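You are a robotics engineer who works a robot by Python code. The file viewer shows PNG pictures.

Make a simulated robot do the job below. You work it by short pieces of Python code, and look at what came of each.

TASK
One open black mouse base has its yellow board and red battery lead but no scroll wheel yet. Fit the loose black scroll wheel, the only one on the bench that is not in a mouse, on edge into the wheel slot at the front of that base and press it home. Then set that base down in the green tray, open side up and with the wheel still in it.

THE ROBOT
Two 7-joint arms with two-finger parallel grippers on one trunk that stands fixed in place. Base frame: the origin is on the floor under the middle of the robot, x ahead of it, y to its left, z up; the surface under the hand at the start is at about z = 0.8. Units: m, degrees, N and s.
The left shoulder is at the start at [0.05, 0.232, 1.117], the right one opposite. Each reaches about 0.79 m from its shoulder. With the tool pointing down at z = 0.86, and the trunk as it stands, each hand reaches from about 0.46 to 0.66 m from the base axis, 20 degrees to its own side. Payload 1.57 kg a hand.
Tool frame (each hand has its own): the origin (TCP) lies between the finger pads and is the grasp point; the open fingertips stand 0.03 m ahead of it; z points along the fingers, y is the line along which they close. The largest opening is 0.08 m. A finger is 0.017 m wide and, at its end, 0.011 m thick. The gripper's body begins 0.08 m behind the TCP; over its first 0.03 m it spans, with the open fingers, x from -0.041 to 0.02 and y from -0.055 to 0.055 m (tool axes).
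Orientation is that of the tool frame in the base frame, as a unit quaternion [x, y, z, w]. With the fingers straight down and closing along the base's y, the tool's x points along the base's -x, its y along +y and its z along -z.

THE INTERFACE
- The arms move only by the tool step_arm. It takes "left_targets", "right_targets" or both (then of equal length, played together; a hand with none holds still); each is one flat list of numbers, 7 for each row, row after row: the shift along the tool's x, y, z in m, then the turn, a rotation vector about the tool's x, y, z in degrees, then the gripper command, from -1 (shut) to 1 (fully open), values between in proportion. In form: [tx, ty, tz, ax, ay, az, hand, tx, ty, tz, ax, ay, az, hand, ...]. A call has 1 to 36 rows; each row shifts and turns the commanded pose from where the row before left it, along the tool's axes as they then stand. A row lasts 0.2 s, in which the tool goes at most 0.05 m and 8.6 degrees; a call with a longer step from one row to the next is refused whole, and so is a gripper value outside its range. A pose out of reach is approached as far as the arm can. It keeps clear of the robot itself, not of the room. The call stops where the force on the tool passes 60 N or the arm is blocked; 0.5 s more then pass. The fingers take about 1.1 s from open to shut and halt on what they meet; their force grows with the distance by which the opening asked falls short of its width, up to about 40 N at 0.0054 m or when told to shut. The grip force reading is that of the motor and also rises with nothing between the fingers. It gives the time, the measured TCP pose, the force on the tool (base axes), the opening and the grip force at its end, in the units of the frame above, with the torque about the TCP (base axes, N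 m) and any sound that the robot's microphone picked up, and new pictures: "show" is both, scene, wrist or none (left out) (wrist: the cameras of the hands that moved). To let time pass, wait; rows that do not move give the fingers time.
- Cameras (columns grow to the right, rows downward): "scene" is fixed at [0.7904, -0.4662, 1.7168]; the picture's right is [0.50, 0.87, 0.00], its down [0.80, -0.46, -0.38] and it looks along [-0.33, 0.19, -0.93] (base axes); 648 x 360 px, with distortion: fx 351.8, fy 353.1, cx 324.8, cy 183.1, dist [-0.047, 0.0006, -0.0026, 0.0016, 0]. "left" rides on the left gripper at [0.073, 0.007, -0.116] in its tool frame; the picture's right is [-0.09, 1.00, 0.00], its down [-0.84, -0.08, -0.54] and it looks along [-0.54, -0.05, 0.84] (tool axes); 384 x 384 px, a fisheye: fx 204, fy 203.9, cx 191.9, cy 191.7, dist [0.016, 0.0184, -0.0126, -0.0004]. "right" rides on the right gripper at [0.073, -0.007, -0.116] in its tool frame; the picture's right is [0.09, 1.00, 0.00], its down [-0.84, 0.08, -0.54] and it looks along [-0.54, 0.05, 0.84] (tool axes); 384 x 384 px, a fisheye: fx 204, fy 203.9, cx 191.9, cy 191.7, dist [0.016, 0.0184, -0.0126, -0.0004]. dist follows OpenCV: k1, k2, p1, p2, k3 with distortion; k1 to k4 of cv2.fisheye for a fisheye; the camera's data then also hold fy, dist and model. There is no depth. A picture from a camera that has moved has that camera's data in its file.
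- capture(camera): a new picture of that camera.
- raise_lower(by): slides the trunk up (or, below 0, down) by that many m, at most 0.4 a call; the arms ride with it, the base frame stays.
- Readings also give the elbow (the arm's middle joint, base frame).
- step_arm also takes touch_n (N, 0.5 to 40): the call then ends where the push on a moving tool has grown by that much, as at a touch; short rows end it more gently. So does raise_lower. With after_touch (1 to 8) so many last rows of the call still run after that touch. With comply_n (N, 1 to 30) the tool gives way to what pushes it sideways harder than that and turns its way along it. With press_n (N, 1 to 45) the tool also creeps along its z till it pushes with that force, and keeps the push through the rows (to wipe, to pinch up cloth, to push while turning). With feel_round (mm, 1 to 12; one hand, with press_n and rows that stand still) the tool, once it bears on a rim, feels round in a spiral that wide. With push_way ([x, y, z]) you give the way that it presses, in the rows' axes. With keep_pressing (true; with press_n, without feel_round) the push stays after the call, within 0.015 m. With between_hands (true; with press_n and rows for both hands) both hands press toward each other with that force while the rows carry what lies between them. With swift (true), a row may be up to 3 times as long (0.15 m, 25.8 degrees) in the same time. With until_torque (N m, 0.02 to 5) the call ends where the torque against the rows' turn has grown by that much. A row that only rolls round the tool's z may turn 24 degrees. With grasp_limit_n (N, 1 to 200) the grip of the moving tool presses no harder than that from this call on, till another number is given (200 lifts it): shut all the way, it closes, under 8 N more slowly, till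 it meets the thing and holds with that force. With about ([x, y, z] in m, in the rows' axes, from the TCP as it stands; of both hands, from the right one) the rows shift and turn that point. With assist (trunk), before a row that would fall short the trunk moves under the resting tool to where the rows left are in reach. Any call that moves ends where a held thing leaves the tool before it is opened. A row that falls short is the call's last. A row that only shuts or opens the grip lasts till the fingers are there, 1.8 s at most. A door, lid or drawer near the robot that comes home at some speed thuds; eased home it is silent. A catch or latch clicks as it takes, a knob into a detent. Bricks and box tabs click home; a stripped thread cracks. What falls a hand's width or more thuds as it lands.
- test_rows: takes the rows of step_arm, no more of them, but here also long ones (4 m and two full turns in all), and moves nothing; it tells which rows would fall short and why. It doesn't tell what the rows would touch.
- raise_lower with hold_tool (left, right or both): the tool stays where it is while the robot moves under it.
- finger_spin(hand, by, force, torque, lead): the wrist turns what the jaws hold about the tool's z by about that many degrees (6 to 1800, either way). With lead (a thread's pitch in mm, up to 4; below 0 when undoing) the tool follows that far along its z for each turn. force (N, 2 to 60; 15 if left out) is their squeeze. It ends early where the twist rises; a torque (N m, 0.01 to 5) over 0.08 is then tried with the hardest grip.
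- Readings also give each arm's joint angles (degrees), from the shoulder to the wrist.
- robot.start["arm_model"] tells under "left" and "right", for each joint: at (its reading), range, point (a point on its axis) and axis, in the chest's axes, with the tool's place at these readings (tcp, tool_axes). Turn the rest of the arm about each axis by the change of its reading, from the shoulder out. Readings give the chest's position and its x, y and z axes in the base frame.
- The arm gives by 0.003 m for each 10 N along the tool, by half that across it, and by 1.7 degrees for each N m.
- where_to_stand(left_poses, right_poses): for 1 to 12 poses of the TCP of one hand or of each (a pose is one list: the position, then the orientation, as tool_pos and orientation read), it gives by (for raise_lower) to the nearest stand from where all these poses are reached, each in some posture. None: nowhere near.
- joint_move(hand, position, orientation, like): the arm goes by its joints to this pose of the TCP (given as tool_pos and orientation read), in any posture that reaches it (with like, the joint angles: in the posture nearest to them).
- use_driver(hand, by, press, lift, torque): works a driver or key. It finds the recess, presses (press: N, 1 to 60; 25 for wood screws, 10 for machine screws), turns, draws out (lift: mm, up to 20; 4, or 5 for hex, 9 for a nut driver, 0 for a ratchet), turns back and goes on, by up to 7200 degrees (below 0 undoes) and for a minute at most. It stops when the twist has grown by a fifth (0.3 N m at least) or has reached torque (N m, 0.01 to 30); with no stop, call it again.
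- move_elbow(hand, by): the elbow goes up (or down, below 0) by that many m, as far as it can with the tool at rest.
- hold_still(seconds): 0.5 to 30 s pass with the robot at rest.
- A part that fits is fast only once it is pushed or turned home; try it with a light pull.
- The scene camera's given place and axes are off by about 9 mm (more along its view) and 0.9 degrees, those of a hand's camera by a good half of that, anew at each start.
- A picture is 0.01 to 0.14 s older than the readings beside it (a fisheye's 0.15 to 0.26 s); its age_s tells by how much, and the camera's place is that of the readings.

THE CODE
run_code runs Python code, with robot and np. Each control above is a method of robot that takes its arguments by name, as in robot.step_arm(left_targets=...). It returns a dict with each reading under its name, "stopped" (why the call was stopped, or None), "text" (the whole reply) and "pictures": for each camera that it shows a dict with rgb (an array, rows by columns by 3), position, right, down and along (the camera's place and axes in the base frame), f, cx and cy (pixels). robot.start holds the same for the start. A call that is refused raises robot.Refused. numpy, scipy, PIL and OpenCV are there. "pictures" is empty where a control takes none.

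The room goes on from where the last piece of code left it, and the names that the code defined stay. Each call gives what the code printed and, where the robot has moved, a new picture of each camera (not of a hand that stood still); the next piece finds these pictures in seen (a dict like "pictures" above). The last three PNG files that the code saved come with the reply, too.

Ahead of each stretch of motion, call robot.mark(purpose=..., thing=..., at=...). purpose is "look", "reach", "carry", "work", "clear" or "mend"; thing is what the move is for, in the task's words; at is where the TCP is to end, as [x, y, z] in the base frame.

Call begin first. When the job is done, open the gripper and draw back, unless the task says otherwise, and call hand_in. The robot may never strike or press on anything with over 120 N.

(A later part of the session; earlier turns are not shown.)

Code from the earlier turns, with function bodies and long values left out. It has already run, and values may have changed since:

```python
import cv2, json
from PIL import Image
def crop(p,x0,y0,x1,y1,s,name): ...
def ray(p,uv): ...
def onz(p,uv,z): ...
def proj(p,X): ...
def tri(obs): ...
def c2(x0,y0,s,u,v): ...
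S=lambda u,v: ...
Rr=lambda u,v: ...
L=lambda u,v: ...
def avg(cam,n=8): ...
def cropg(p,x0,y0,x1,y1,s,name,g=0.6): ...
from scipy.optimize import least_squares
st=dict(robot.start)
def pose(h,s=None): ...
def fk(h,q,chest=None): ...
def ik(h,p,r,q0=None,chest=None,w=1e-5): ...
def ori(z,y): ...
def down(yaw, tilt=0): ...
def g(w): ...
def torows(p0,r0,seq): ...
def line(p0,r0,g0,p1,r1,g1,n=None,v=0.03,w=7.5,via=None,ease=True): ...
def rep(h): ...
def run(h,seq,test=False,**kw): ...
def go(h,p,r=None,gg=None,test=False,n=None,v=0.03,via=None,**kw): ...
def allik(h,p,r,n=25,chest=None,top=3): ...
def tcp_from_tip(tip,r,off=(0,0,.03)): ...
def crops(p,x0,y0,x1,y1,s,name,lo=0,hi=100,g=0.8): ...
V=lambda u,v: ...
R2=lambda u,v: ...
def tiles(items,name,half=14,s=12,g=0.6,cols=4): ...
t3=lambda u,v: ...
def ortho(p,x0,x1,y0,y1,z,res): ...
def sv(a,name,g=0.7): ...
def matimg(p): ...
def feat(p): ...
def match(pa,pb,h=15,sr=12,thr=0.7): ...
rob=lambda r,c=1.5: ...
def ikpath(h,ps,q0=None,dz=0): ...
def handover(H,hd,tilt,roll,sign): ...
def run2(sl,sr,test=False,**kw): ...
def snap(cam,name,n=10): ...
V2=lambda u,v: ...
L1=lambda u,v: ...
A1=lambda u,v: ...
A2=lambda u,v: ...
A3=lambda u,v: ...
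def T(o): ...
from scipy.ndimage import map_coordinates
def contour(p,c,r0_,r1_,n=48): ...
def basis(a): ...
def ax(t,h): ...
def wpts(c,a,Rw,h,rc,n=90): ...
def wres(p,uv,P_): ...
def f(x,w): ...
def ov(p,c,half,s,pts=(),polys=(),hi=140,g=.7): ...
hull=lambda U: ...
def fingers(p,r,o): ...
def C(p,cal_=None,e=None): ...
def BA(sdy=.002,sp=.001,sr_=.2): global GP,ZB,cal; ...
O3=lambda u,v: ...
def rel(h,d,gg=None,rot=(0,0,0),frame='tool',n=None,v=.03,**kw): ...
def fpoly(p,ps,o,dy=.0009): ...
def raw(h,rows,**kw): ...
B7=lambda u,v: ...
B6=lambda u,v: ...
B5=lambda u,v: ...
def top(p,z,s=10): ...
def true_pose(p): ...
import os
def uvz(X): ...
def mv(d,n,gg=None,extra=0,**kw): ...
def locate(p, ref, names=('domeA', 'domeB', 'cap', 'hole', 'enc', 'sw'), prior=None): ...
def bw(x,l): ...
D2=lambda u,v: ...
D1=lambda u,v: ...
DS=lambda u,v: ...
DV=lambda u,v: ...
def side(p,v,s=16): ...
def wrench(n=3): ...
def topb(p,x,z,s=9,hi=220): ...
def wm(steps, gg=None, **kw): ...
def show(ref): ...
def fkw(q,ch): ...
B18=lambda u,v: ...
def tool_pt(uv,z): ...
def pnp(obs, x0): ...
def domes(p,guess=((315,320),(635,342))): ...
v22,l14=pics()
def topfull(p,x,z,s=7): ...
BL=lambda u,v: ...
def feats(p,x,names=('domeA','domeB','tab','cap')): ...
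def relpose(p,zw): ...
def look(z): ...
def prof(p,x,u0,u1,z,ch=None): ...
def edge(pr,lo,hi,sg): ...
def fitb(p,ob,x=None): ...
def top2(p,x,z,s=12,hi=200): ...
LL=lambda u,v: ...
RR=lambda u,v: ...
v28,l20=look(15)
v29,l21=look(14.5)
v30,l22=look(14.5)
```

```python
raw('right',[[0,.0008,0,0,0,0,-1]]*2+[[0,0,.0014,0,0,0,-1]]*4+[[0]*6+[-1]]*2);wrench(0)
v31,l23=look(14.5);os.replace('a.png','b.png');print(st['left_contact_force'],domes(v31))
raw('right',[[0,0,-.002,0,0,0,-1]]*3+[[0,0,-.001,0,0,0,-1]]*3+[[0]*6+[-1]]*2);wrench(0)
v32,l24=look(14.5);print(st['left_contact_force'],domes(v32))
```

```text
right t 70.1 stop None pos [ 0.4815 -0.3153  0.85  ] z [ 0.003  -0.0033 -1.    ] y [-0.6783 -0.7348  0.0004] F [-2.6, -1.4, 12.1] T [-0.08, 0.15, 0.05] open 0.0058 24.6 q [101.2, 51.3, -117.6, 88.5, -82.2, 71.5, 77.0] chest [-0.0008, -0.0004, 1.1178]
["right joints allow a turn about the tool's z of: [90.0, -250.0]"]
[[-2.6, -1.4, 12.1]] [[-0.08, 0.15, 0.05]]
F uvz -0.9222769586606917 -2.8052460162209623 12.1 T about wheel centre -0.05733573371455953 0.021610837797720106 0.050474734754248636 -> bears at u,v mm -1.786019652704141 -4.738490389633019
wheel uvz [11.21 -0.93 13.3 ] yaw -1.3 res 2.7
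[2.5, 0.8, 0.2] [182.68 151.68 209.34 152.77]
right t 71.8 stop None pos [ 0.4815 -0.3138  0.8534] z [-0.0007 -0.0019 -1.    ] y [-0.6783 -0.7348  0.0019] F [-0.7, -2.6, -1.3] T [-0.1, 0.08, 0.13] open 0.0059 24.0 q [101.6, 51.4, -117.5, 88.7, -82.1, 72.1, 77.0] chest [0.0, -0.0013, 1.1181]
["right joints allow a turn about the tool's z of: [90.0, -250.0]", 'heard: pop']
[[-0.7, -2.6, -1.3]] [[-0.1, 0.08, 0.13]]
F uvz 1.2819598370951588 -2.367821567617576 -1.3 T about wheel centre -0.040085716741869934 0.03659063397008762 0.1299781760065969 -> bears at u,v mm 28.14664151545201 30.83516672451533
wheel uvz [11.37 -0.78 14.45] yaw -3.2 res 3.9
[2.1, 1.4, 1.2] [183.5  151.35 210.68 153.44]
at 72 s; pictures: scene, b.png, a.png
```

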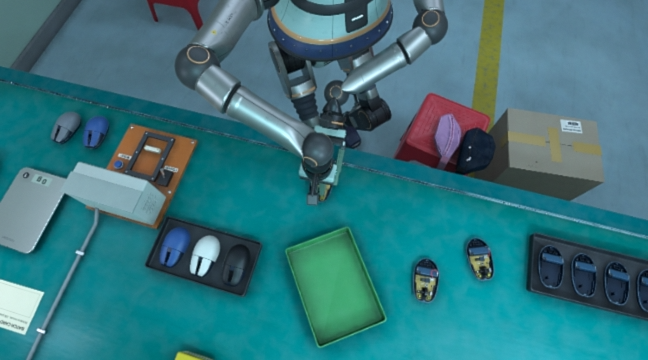

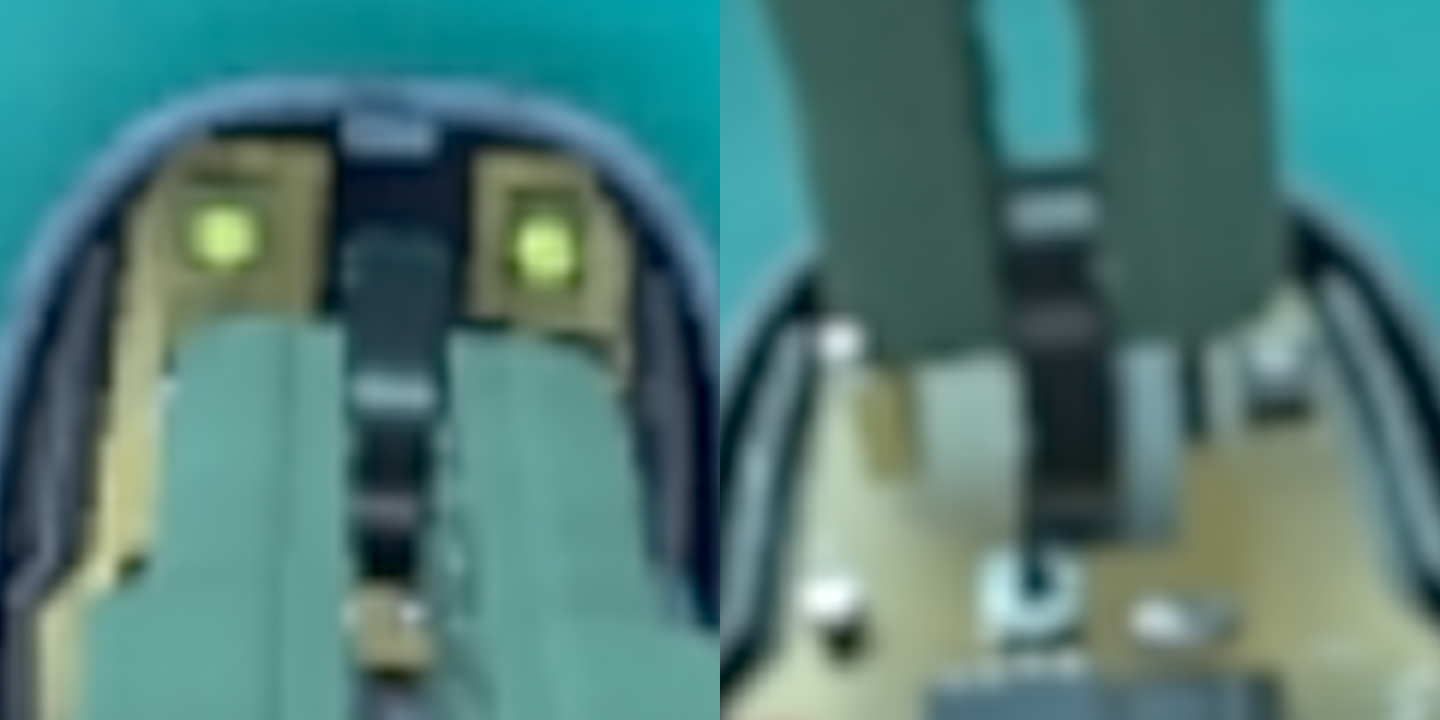

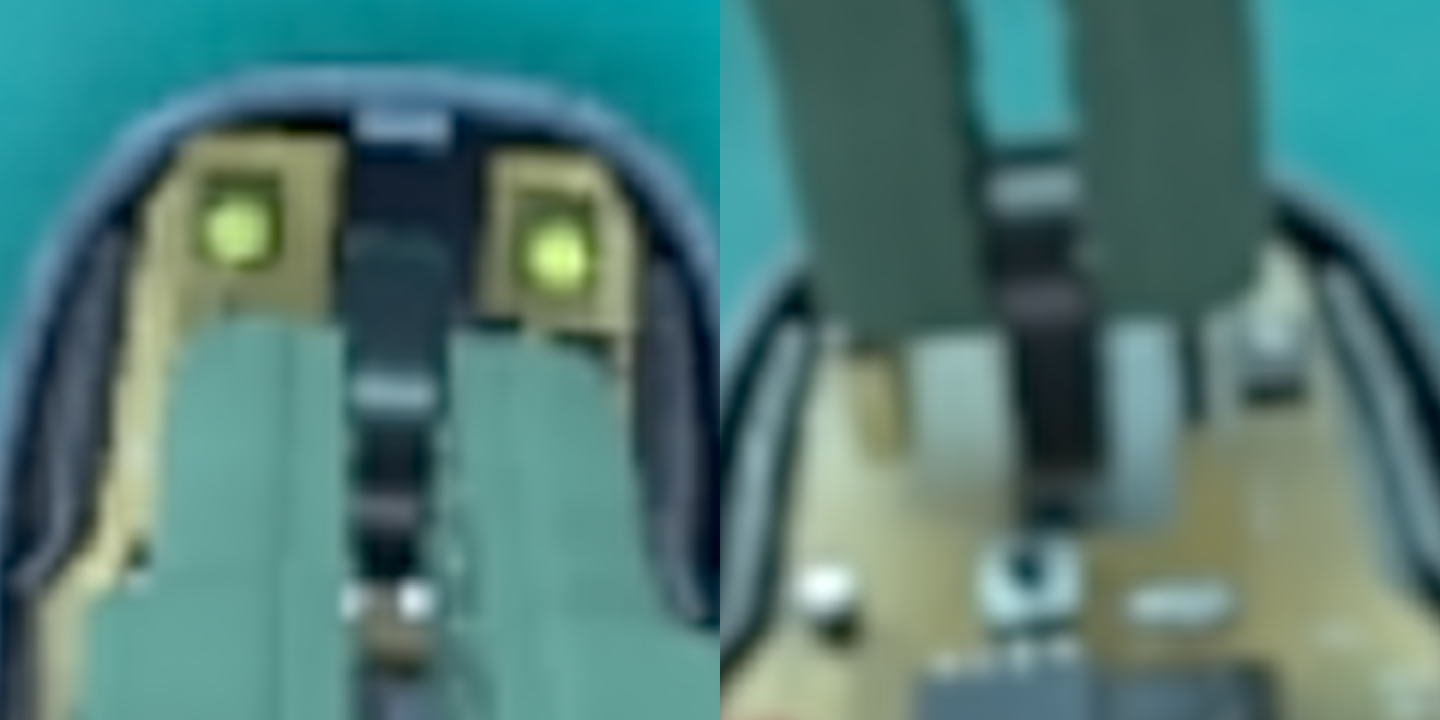

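```python
print(st['text'])
for i in range(3):
    r=robot.hold_still(seconds=.5);st.update(r);print(r['right_contact_force'],r['right_wrist_torque'],r['left_contact_force'],r['left_wrist_torque'],'heard' in r['text'])
def reg(a,b,box,mode=cv2.MOTION_TRANSLATION):
    f_=lambda p:(lambda x:cv2.GaussianBlur((x[...,0]+x[...,1]-2*x[...,2])/(x.sum(-1)+30),(0,0),.6))(np.asarray(p['rgb'],np.float32))
    A,B=f_(a),f_(b);x0_,y0_,x1_,y1_=box;Y,X=np.mgrid[y0_:y1_,x0_:x1_]
    def f(t):
        s=map_coordinates(B,[Y+t[1],X+t[0]],order=3).ravel();m=A[Y,X].ravel();return (s-s.mean())/s.std()-(m-m.mean())/m.std()
    return least_squares(f,[.3,.3],diff_step=.03).x.round(2)
for nm,p in (('v22',v22),('v28',v28),('v29',v29),('v30',v30),('v32',v32)): print(nm,reg(v31,p,(173,139,193,157)),reg(v31,p,(202,140,221,157)))
Image.fromarray(np.hstack([ov(p,(194,180),48,8,hi=200) for p in (v31,v32)])).save('a.png')
Image.fromarray(np.hstack([ov(p,(190,165),68,5.6,hi=200) for p in (l23,l24)])).save('b.png')
```

```text
clock: 71.8
left_tool_pos: [0.4363, -0.2763, 0.8246]
left_orientation: [0.818, -0.309, 0.454, 0.169]
left_contact_force: [2.1, 1.4, 1.2]
left_mean force: [1.63, 2.19, 0.77]
left_wrist_torque: [-0.01, -0.05, 0.08]
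left_opening: 0.0631
left_finger_force: 15.4
left_joint angles: [73.7, -20.8, -111.7, 69.8, -163.8, 49.5, 89.2]
left_elbow: [0.3059, 0.1107, 1.0358]
right_tool_pos: [0.4815, -0.3138, 0.8534]
right_orientation: [0.931, -0.364, 0.0, 0.001]
right_contact_force: [-0.7, -2.6, -1.3]
right_mean force: [-1.38, -2.04, -0.63]
right_wrist_torque: [-0.1, 0.08, 0.13]
right_opening: 0.0059
right_finger_force: 24.0
right_joint angles: [101.6, 51.4, -117.5, 88.7, -82.1, 72.1, 77.0]
right_elbow: [0.2464, -0.4506, 1.1489]
right joints allow a turn about the tool's z of: [90.0, -250.0]
trunk travel left (down, up): [-0.286, 0.156]
chest position: [0.0, -0.0013, 1.1181]
chest axes: [[1.0, 0.0, 0.0], [0.0, 1.0, 0.0], [0.0, 0.0, 1.0]]
heard: pop
[-1.3, -2.0, -0.4] [-0.09, 0.04, 0.11] [1.1, 1.9, 1.2] [-0.01, -0.02, 0.03] False
[-1.1, -2.5, 0.3] [-0.1, 0.03, 0.06] [1.5, 1.9, 1.6] [0.04, -0.08, 0.07] False
[-2.2, -2.1, 0.2] [-0.1, 0.07, 0.13] [2.1, 2.8, 0.9] [0.03, -0.03, 0.02] False
v22 [-2.02 -0.73] [-1.9   0.13]
v28 [-4.1  -0.03] [-3.86 -0.12]
v29 [-1.74 -0.36] [-1.53 -0.12]
v30 [-0.26 -0.14] [-0.19 -0.03]
v32 [ 1.12 -1.14] [ 1.14 -0.46]
at 73 s; pictures: scene, a.png, b.png
```

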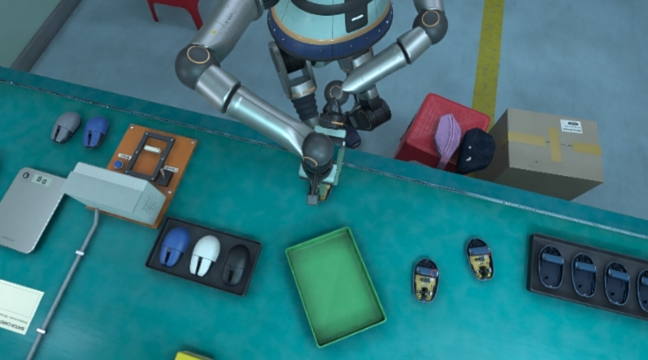

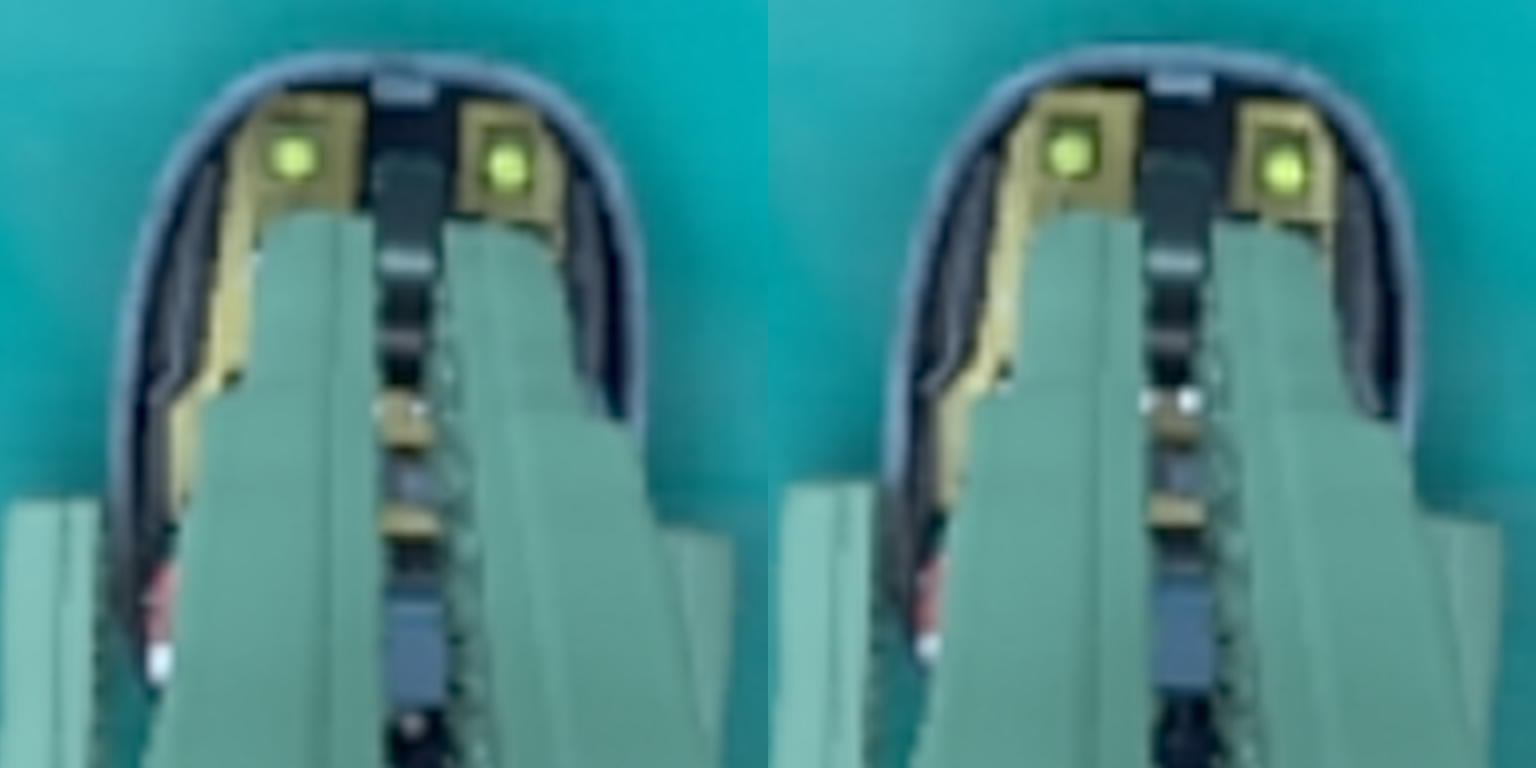

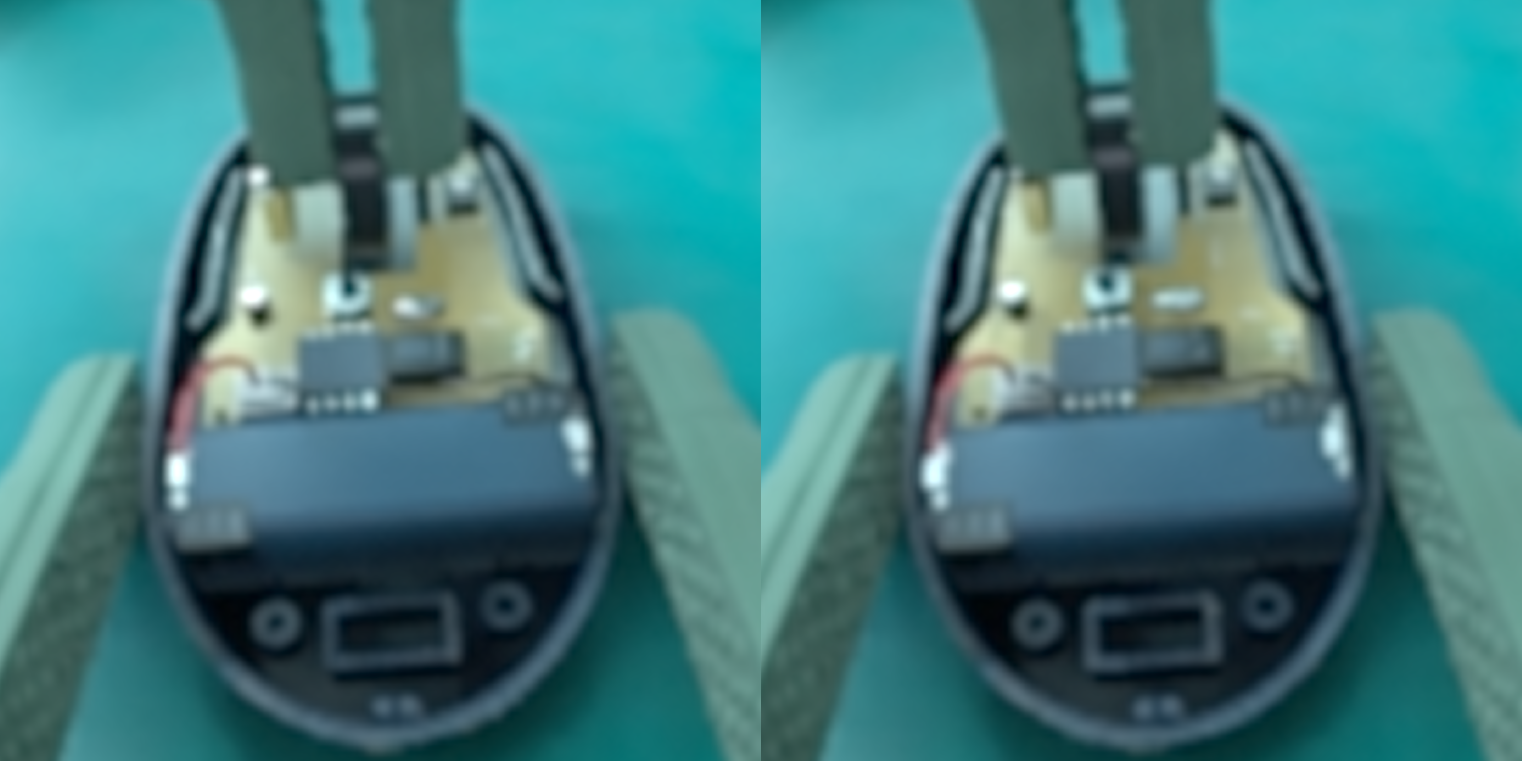

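```python
def rr(p): print('shift vs v31',reg(v31,p,(173,139,193,157)),reg(v31,p,(202,140,221,157)),'mean R',st.get('right_mean force'),'L',st.get('left_mean force'),st['left_wrist_torque'])
raw('right',[[0,.0007,.0004,0,0,0,-1]]*4+[[0]*6+[-1]]*3);wrench(0)
v33,l25=look(14.5);rr(v33)
```

```text
right t 74.8 stop None pos [ 0.4801 -0.3168  0.8516] z [ 0.0045  0.0004 -1.    ] y [-0.6796 -0.7335 -0.0033] F [0.8, -0.1, -0.3] T [0.03, -0.04, -0.01] open 0.0059 24.2 q [101.6, 52.1, -117.5, 89.2, -82.3, 71.8, 77.1] chest [0.0, -0.0013, 1.1181]
["right joints allow a turn about the tool's z of: [90.0, -250.0]"]
[[0.8, -0.1, -0.3]] [[0.03, -0.04, -0.01]]
F uvz 0.6491349543792055 0.4781462234537745 -0.3 T about wheel centre 0.03164144974417238 0.015620624767249257 -0.009971620744586702 -> bears at u,v mm 52.06874922416419 -105.47149914724126
wheel uvz [10.93 -1.47 12.56] yaw -3.5 res 3.2
shift vs v31 [ 0.88 -0.9 ] [0.94 0.01] mean R [0.07, 0.6, -0.24] L [-0.06, -0.11, 0.62] [-0.01, 0.01, -0.05]
at 75 s; pictures: scene, a.png
```

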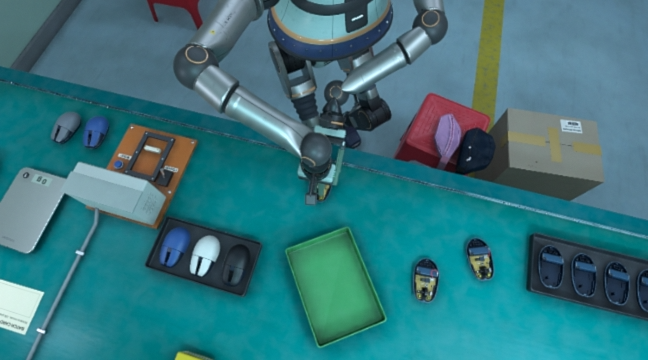

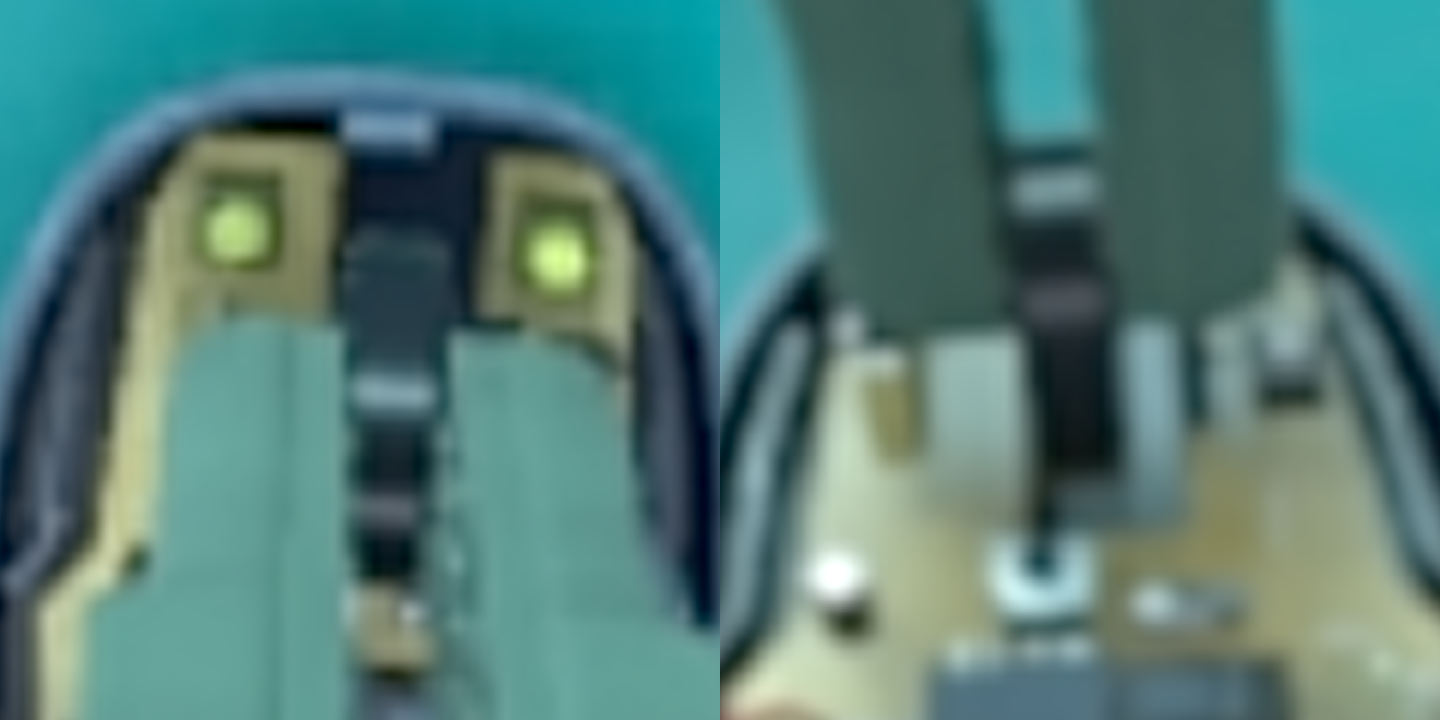

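```python
raw('right',[[0,.0005,0,0,0,0,-1]]*3+[[0]*6+[-1]]*3);wrench(0)
v34,l26=look(14.5);rr(v34)
```

```text
right t 76.1 stop None pos [ 0.4798 -0.3167  0.8516] z [ 0.0037 -0.0015 -1.    ] y [-0.6796 -0.7335 -0.0015] F [-0.6, 0.3, 0.8] T [0.03, 0.0, -0.02] open 0.0059 24.1 q [101.7, 52.2, -117.5, 89.3, -82.3, 71.9, 77.0] chest [0.0, -0.0013, 1.1181]
["right joints allow a turn about the tool's z of: [90.0, -250.0]"]
[[-0.6, 0.3, 0.8]] [[0.03, 0.0, -0.02]]
F uvz -0.6417309953154987 -0.19540043411256605 0.8 T about wheel centre 0.02894645908672113 -0.0029835122661037083 -0.020008924489244892 -> bears at u,v mm 3.729390332629635 36.183073858401414
wheel uvz [10.8  -2.67 12.37] yaw -1.3 res 3.2
shift vs v31 [-1.44 -1.19] [-1.48 -0.2 ] mean R [0.04, 0.1, -0.03] L [-0.02, -0.79, 0.19] [0.0, -0.02, -0.01]
at 76 s; pictures: scene, a.png
```

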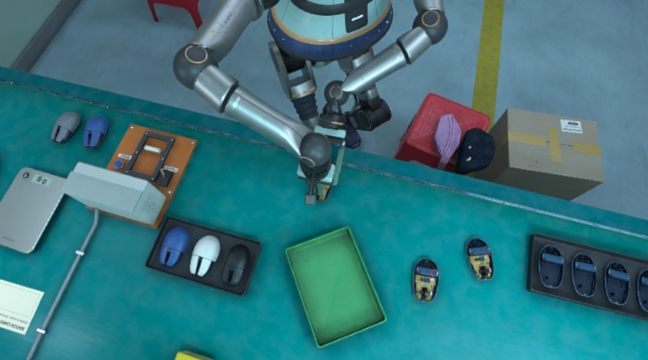

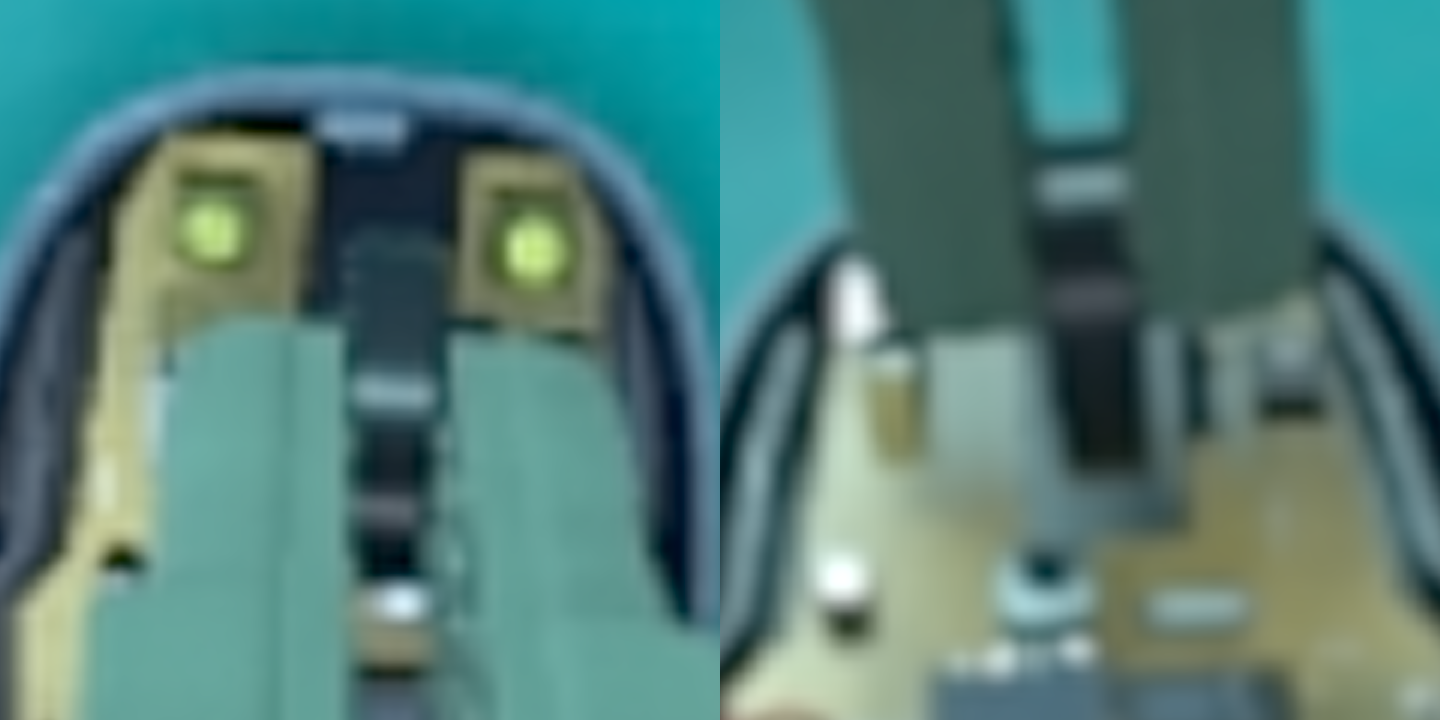

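```python
robot.mark(purpose='work',thing='scroll wheel, lifted clear and pressed home again in the wheel slot',at=(pose('right')[0]+[.0006,.0006,-.0016]).tolist())
rw=lambda x,y,z,n:[[x/1e3/n,y/1e3/n,z/1e3/n,0,0,0,-1]]*n
raw('right',rw(.3,1.8,0,2)+rw(0,0,-5,2)+rw(0,0,-17,2)+rw(0,0,0,1)+rw(0,0,16,3),touch_n=4)
raw('right',rw(0,0,6.7,5),touch_n=3)
v35,l27=look(15);rr(v35);print(fk('right',st['right_joint angles'])[0])
```

```text
right t 79.1 stop stopped in row 10 (right hand): the force on the tool changed by as much as was asked; the commanded pose now lies on the row's line, as far along as the tool got pos [ 0.4772 -0.3187  0.8664] z [ 0.0037 -0.0015 -1.    ] y [-0.6796 -0.7335 -0.0015] F [0.9, -0.1, -0.2] T [-0.04, -0.05, -0.01] open 0.0058 24.7 q [102.9, 53.1, -116.6, 90.2, -82.1, 73.8, 77.0] chest [0.0, -0.0012, 1.1181]
["right joints allow a turn about the tool's z of: [90.0, -250.0]", "stopped in row 10 (right hand): the force on the tool changed by as much as was asked; the commanded pose now lies on the row's line, as far along as the tool got"]
right t 80.2 stop stopped in row 3 (right hand): the force on the tool changed by as much as was asked; the commanded pose now lies on the row's line, as far along as the tool got pos [ 0.4772 -0.3187  0.8664] z [ 0.0037 -0.0015 -1.    ] y [-0.6796 -0.7335 -0.0015] F [0.0, -0.1, 0.4] T [-0.05, 0.01, 0.03] open 0.0058 24.8 q [102.8, 53.1, -116.5, 90.2, -82.1, 73.8, 77.0] chest [0.0, -0.0013, 1.1181]
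["right joints allow a turn about the tool's z of: [90.0, -250.0]", "stopped in row 3 (right hand): the force on the tool changed by as much as was asked; the commanded pose now lies on the row's line, as far along as the tool got"]
wheel uvz [ 6.53 -2.58  6.69] yaw -0.7 res 22.2
shift vs v31 [-3.62 -6.24] [-5.24 -5.94] mean R [0.04, 0.1, -0.03] L [-0.02, -0.79, 0.19] [0.04, 0.02, 0.01]
[ 0.4769 -0.3201  0.8654]
at 80 s; pictures: scene, right, a.png
```

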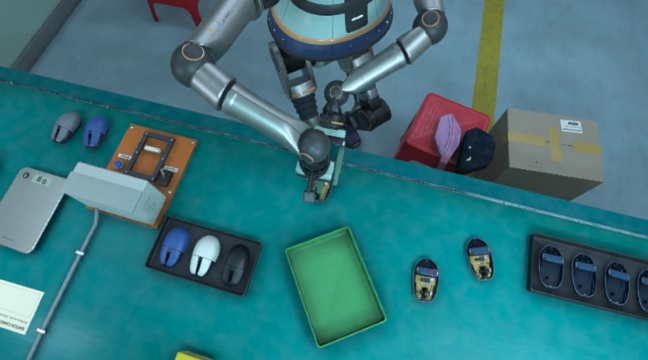

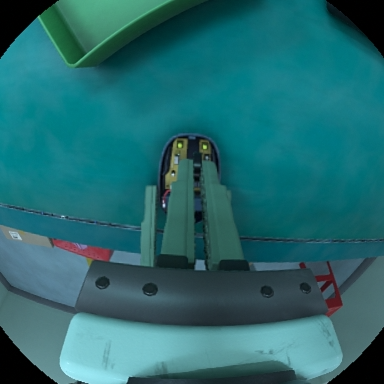

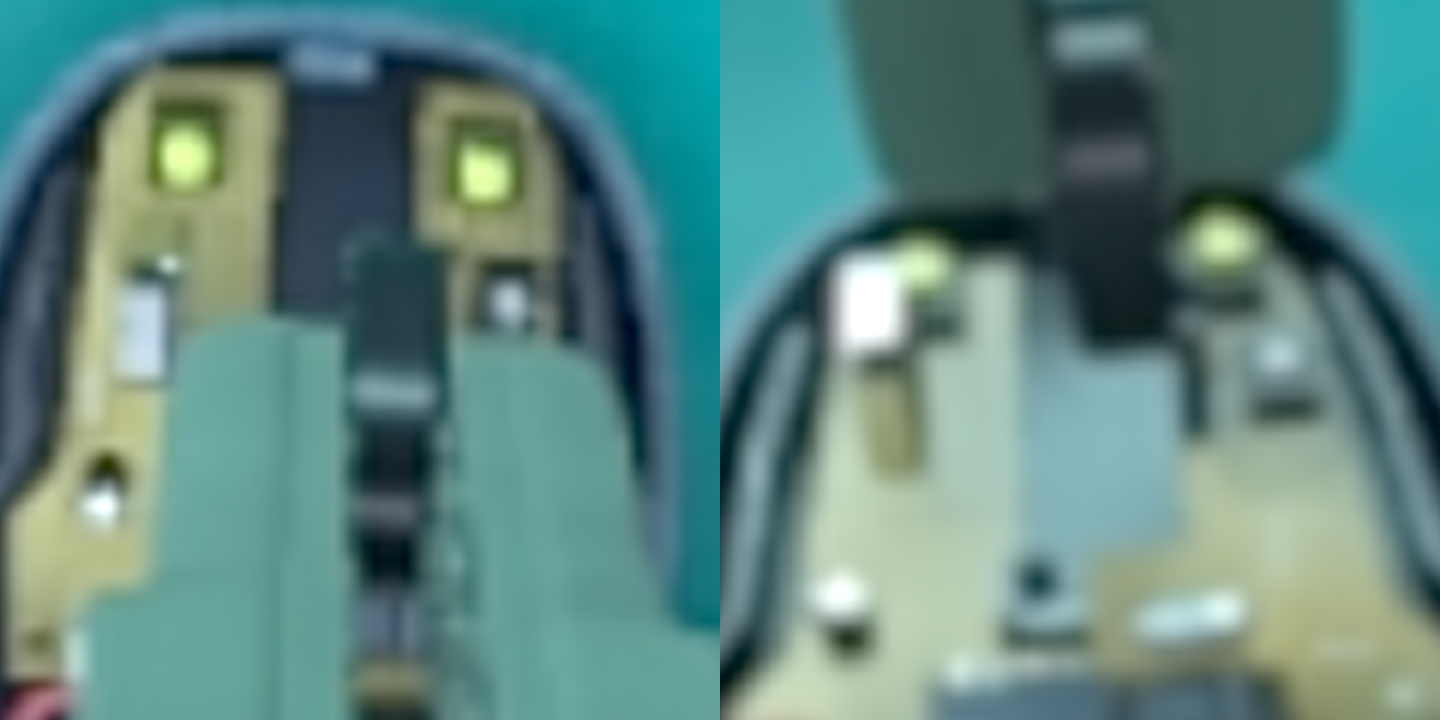

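```python
relpose(v35,30.3)
raw('right',rw(0,0,-.6,1)+rw(.2,-1.2,0,1)+rw(0,0,11,5)+rw(0,0,4.6,4),touch_n=3)
v36,l28=look(15);rr(v36);print(fk('right',st['right_joint angles'])[0])
```

```text
wheel uvz [11.49 -4.   29.55] yaw 1.1 res 2.1
right t 82.6 stop stopped in row 10 (right hand): the force on the tool changed by as much as was asked; the commanded pose now lies on the row's line, as far along as the tool got pos [ 0.4784 -0.3192  0.8532] z [ 0.0037 -0.0015 -1.    ] y [-0.6796 -0.7335 -0.0015] F [-0.4, 0.0, 1.1] T [-0.02, 0.0, -0.04] open 0.0058 24.1 q [101.3, 52.6, -116.7, 89.4, -82.7, 72.5, 76.9] chest [0.0, -0.0013, 1.1181]
["right joints allow a turn about the tool's z of: [90.0, -250.0]", "stopped in row 10 (right hand): the force on the tool changed by as much as was asked; the commanded pose now lies on the row's line, as far along as the tool got"]
wheel uvz [11.76 -3.19 16.19] yaw 0.8 res 1.5
shift vs v31 [-2.95 -1.13] [-3.39 -0.66] mean R [0.04, 0.1, -0.03] L [-0.02, -0.79, 0.19] [0.0, -0.02, 0.06]
[ 0.4781 -0.3205  0.854 ]
at 83 s; pictures: scene, right, a.png
```

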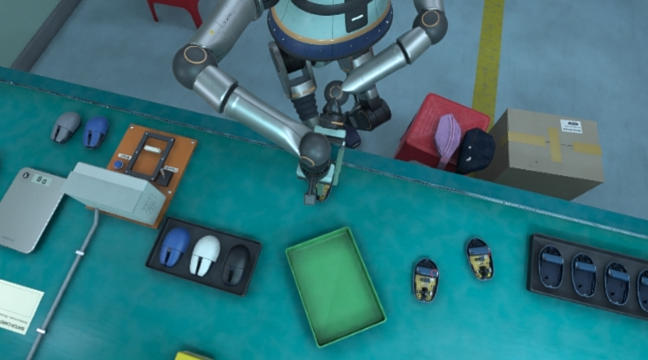

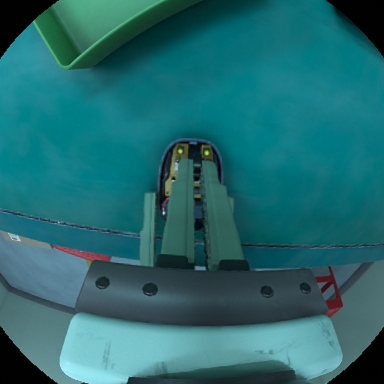

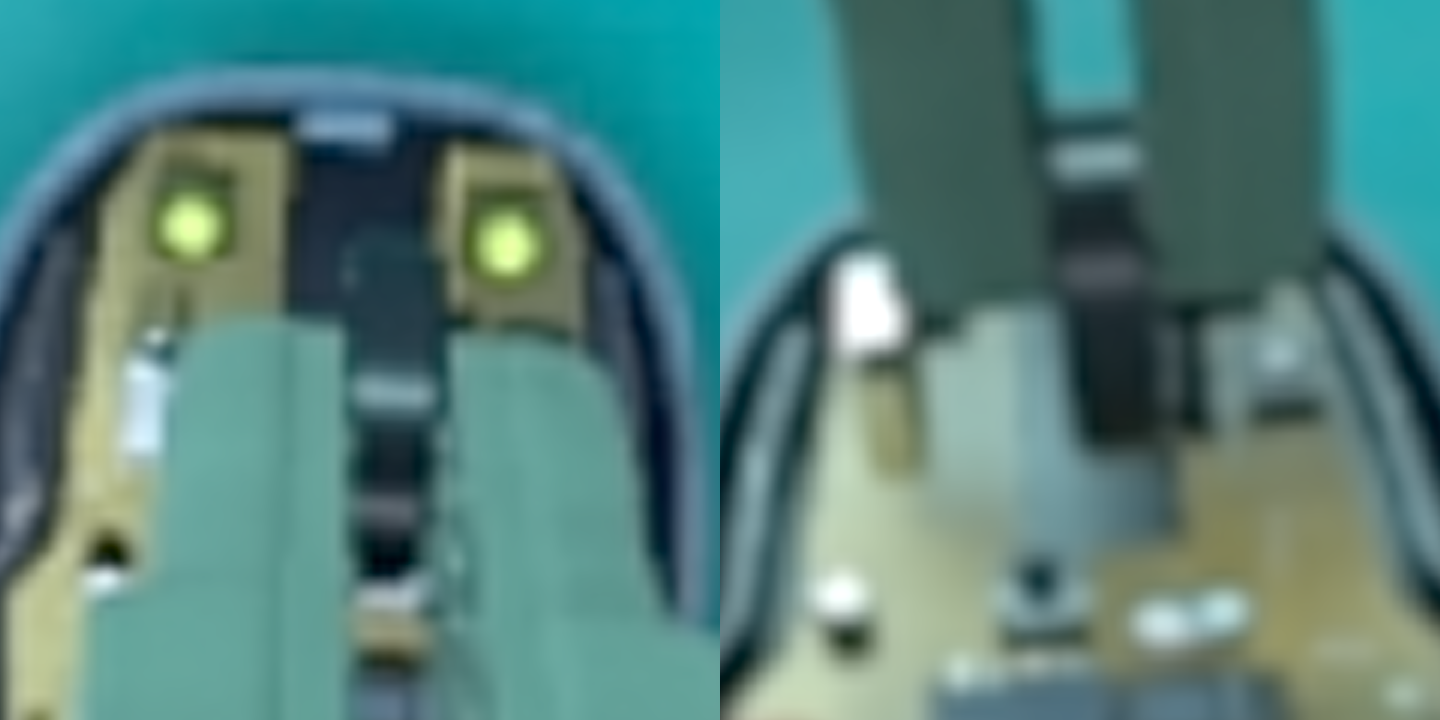

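```python
raw('right',rw(-.7,.4,-.5,1)+rw(0,0,3.6,4),touch_n=4)
v37,l29=look(15);rr(v37);print(fk('right',st['right_joint angles'])[0])
```

```text
right t 84.0 stop None pos [ 0.4779 -0.318   0.8514] z [ 0.0037 -0.0015 -1.    ] y [-0.6796 -0.7335 -0.0015] F [-0.5, 0.5, -0.4] T [-0.02, -0.05, 0.01] open 0.0058 24.3 q [101.0, 52.6, -116.7, 89.5, -82.9, 72.1, 77.1] chest [0.0, -0.0013, 1.1181]
["right joints allow a turn about the tool's z of: [90.0, -250.0]"]
wheel uvz [11.36 -3.43 15.17] yaw 0.8 res 1.2
shift vs v31 [-3.3  -1.17] [-3.31 -0.86] mean R [0.04, 0.1, -0.03] L [-0.02, -0.79, 0.19] [0.01, -0.01, -0.01]
[ 0.478  -0.3198  0.8517]
at 84 s; pictures: scene, right, a.png
```

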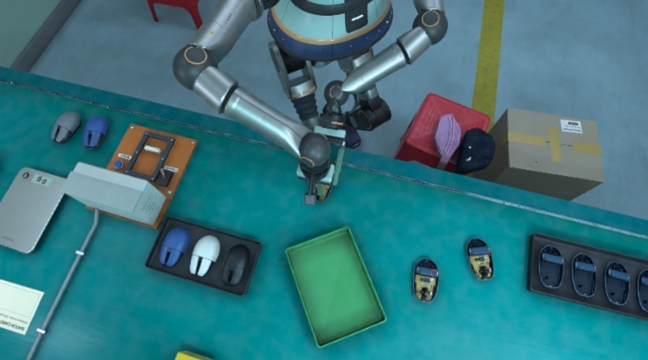

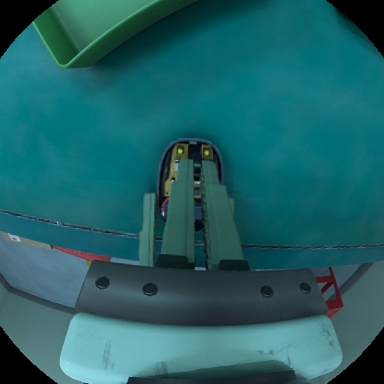

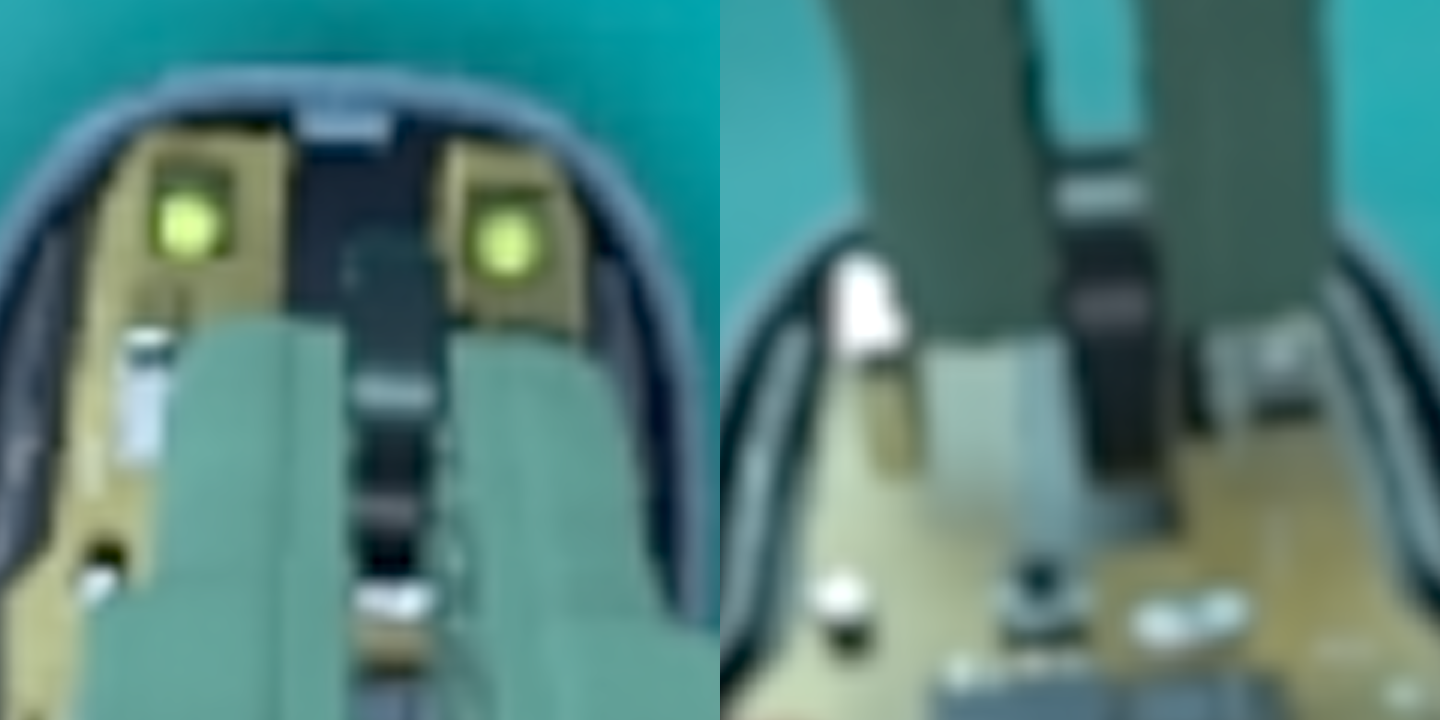

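```python
raw('right',rw(.15,0,.9,1)+rw(0,-2.4,0,3)+rw(0,0,0,3));wrench(0)
v38,l30=look(14.5);rr(v38);print(fk('right',st['right_joint angles'])[0])
```

```text
right t 85.5 stop None pos [ 0.4783 -0.3191  0.8502] z [ 0.0004 -0.0045 -1.    ] y [-0.681  -0.7323  0.003 ] F [-1.3, -2.0, 2.3] T [-0.08, 0.07, 0.03] open 0.0058 23.7 q [100.8, 52.2, -116.7, 89.2, -83.0, 72.3, 77.3] chest [-0.0002, -0.0013, 1.1182]
["right joints allow a turn about the tool's z of: [90.0, -250.0]"]
[[-1.3, -2.0, 2.3]] [[-0.08, 0.07, 0.03]]
F uvz 0.43372246907153406 -2.3456096904264556 2.3 T about wheel centre -0.019176508724931644 0.012040801052550756 0.030243609713786646 -> bears at u,v mm -5.235130892413372 -8.337612489100716
wheel uvz [11.13 -3.05 13.54] yaw 1.5 res 1.7
shift vs v31 [-3.08 -0.54] [-2.96 -0.34] mean R [-1.19, -2.3, 3.17] L [0.46, 0.23, -0.4] [0.02, 0.01, 0.03]
[ 0.4781 -0.3194  0.8506]
at 86 s; pictures: scene, a.png
```

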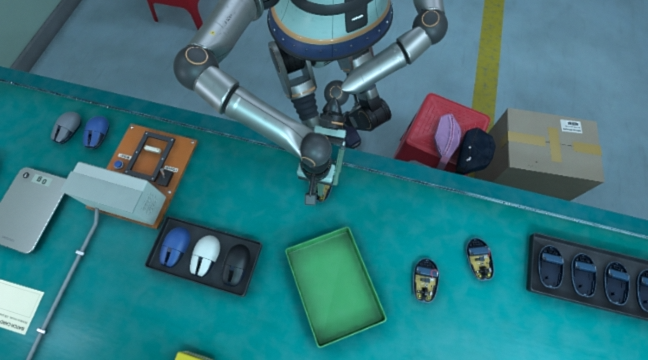

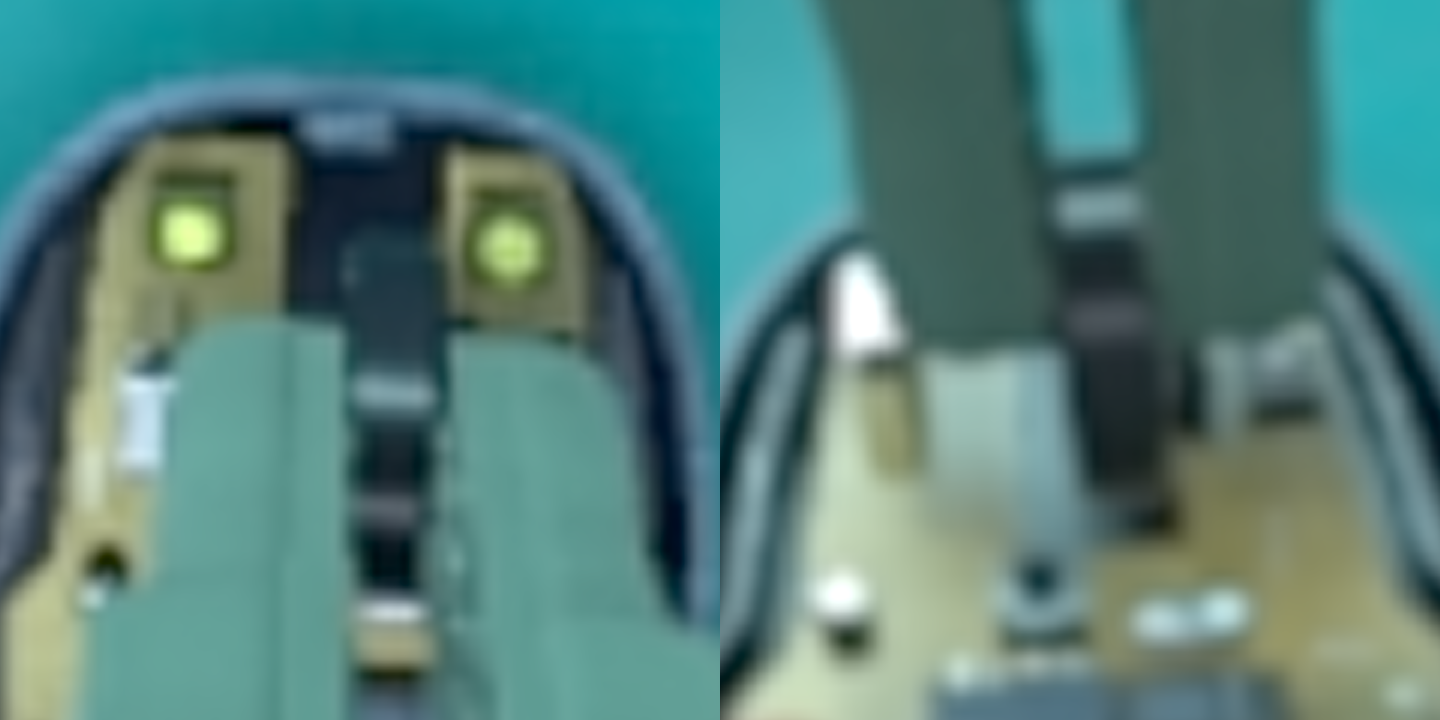

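```python
raw('right',rw(.2,-.2,-1.1,3)+rw(0,0,0,2));wrench(0)
v39,l31=look(14.5);rr(v39);print(fk('right',st['right_joint angles'])[0])
```

```text
right t 86.6 stop None pos [ 0.4799 -0.3162  0.8506] z [ 0.0011 -0.0026 -1.    ] y [-0.6783 -0.7348  0.0011] F [-1.1, -1.0, 1.2] T [-0.04, -0.01, -0.03] open 0.0058 24.3 q [100.8, 52.0, -116.6, 89.1, -82.9, 72.1, 77.3] chest [0.0, -0.0013, 1.1181]
["right joints allow a turn about the tool's z of: [90.0, -250.0]"]
[[-1.1, -1.0, 1.2]] [[-0.04, -0.01, -0.03]]
F uvz -0.10955723241976249 -1.4825644042754171 1.2 T about wheel centre 0.032772027221579285 -0.03872576199600167 -0.02985251971711038 -> bears at u,v mm 32.27146833000139 27.310022684649407
wheel uvz [10.89 -1.75 12.73] yaw -1.7 res 2.4
shift vs v31 [-0.68 -0.51] [-0.6   0.03] mean R [-0.2, -0.81, 0.3] L [0.1, 0.66, -0.36] [0.0, -0.02, -0.01]
[ 0.4798 -0.3175  0.8511]
at 87 s; pictures: scene, a.png
```

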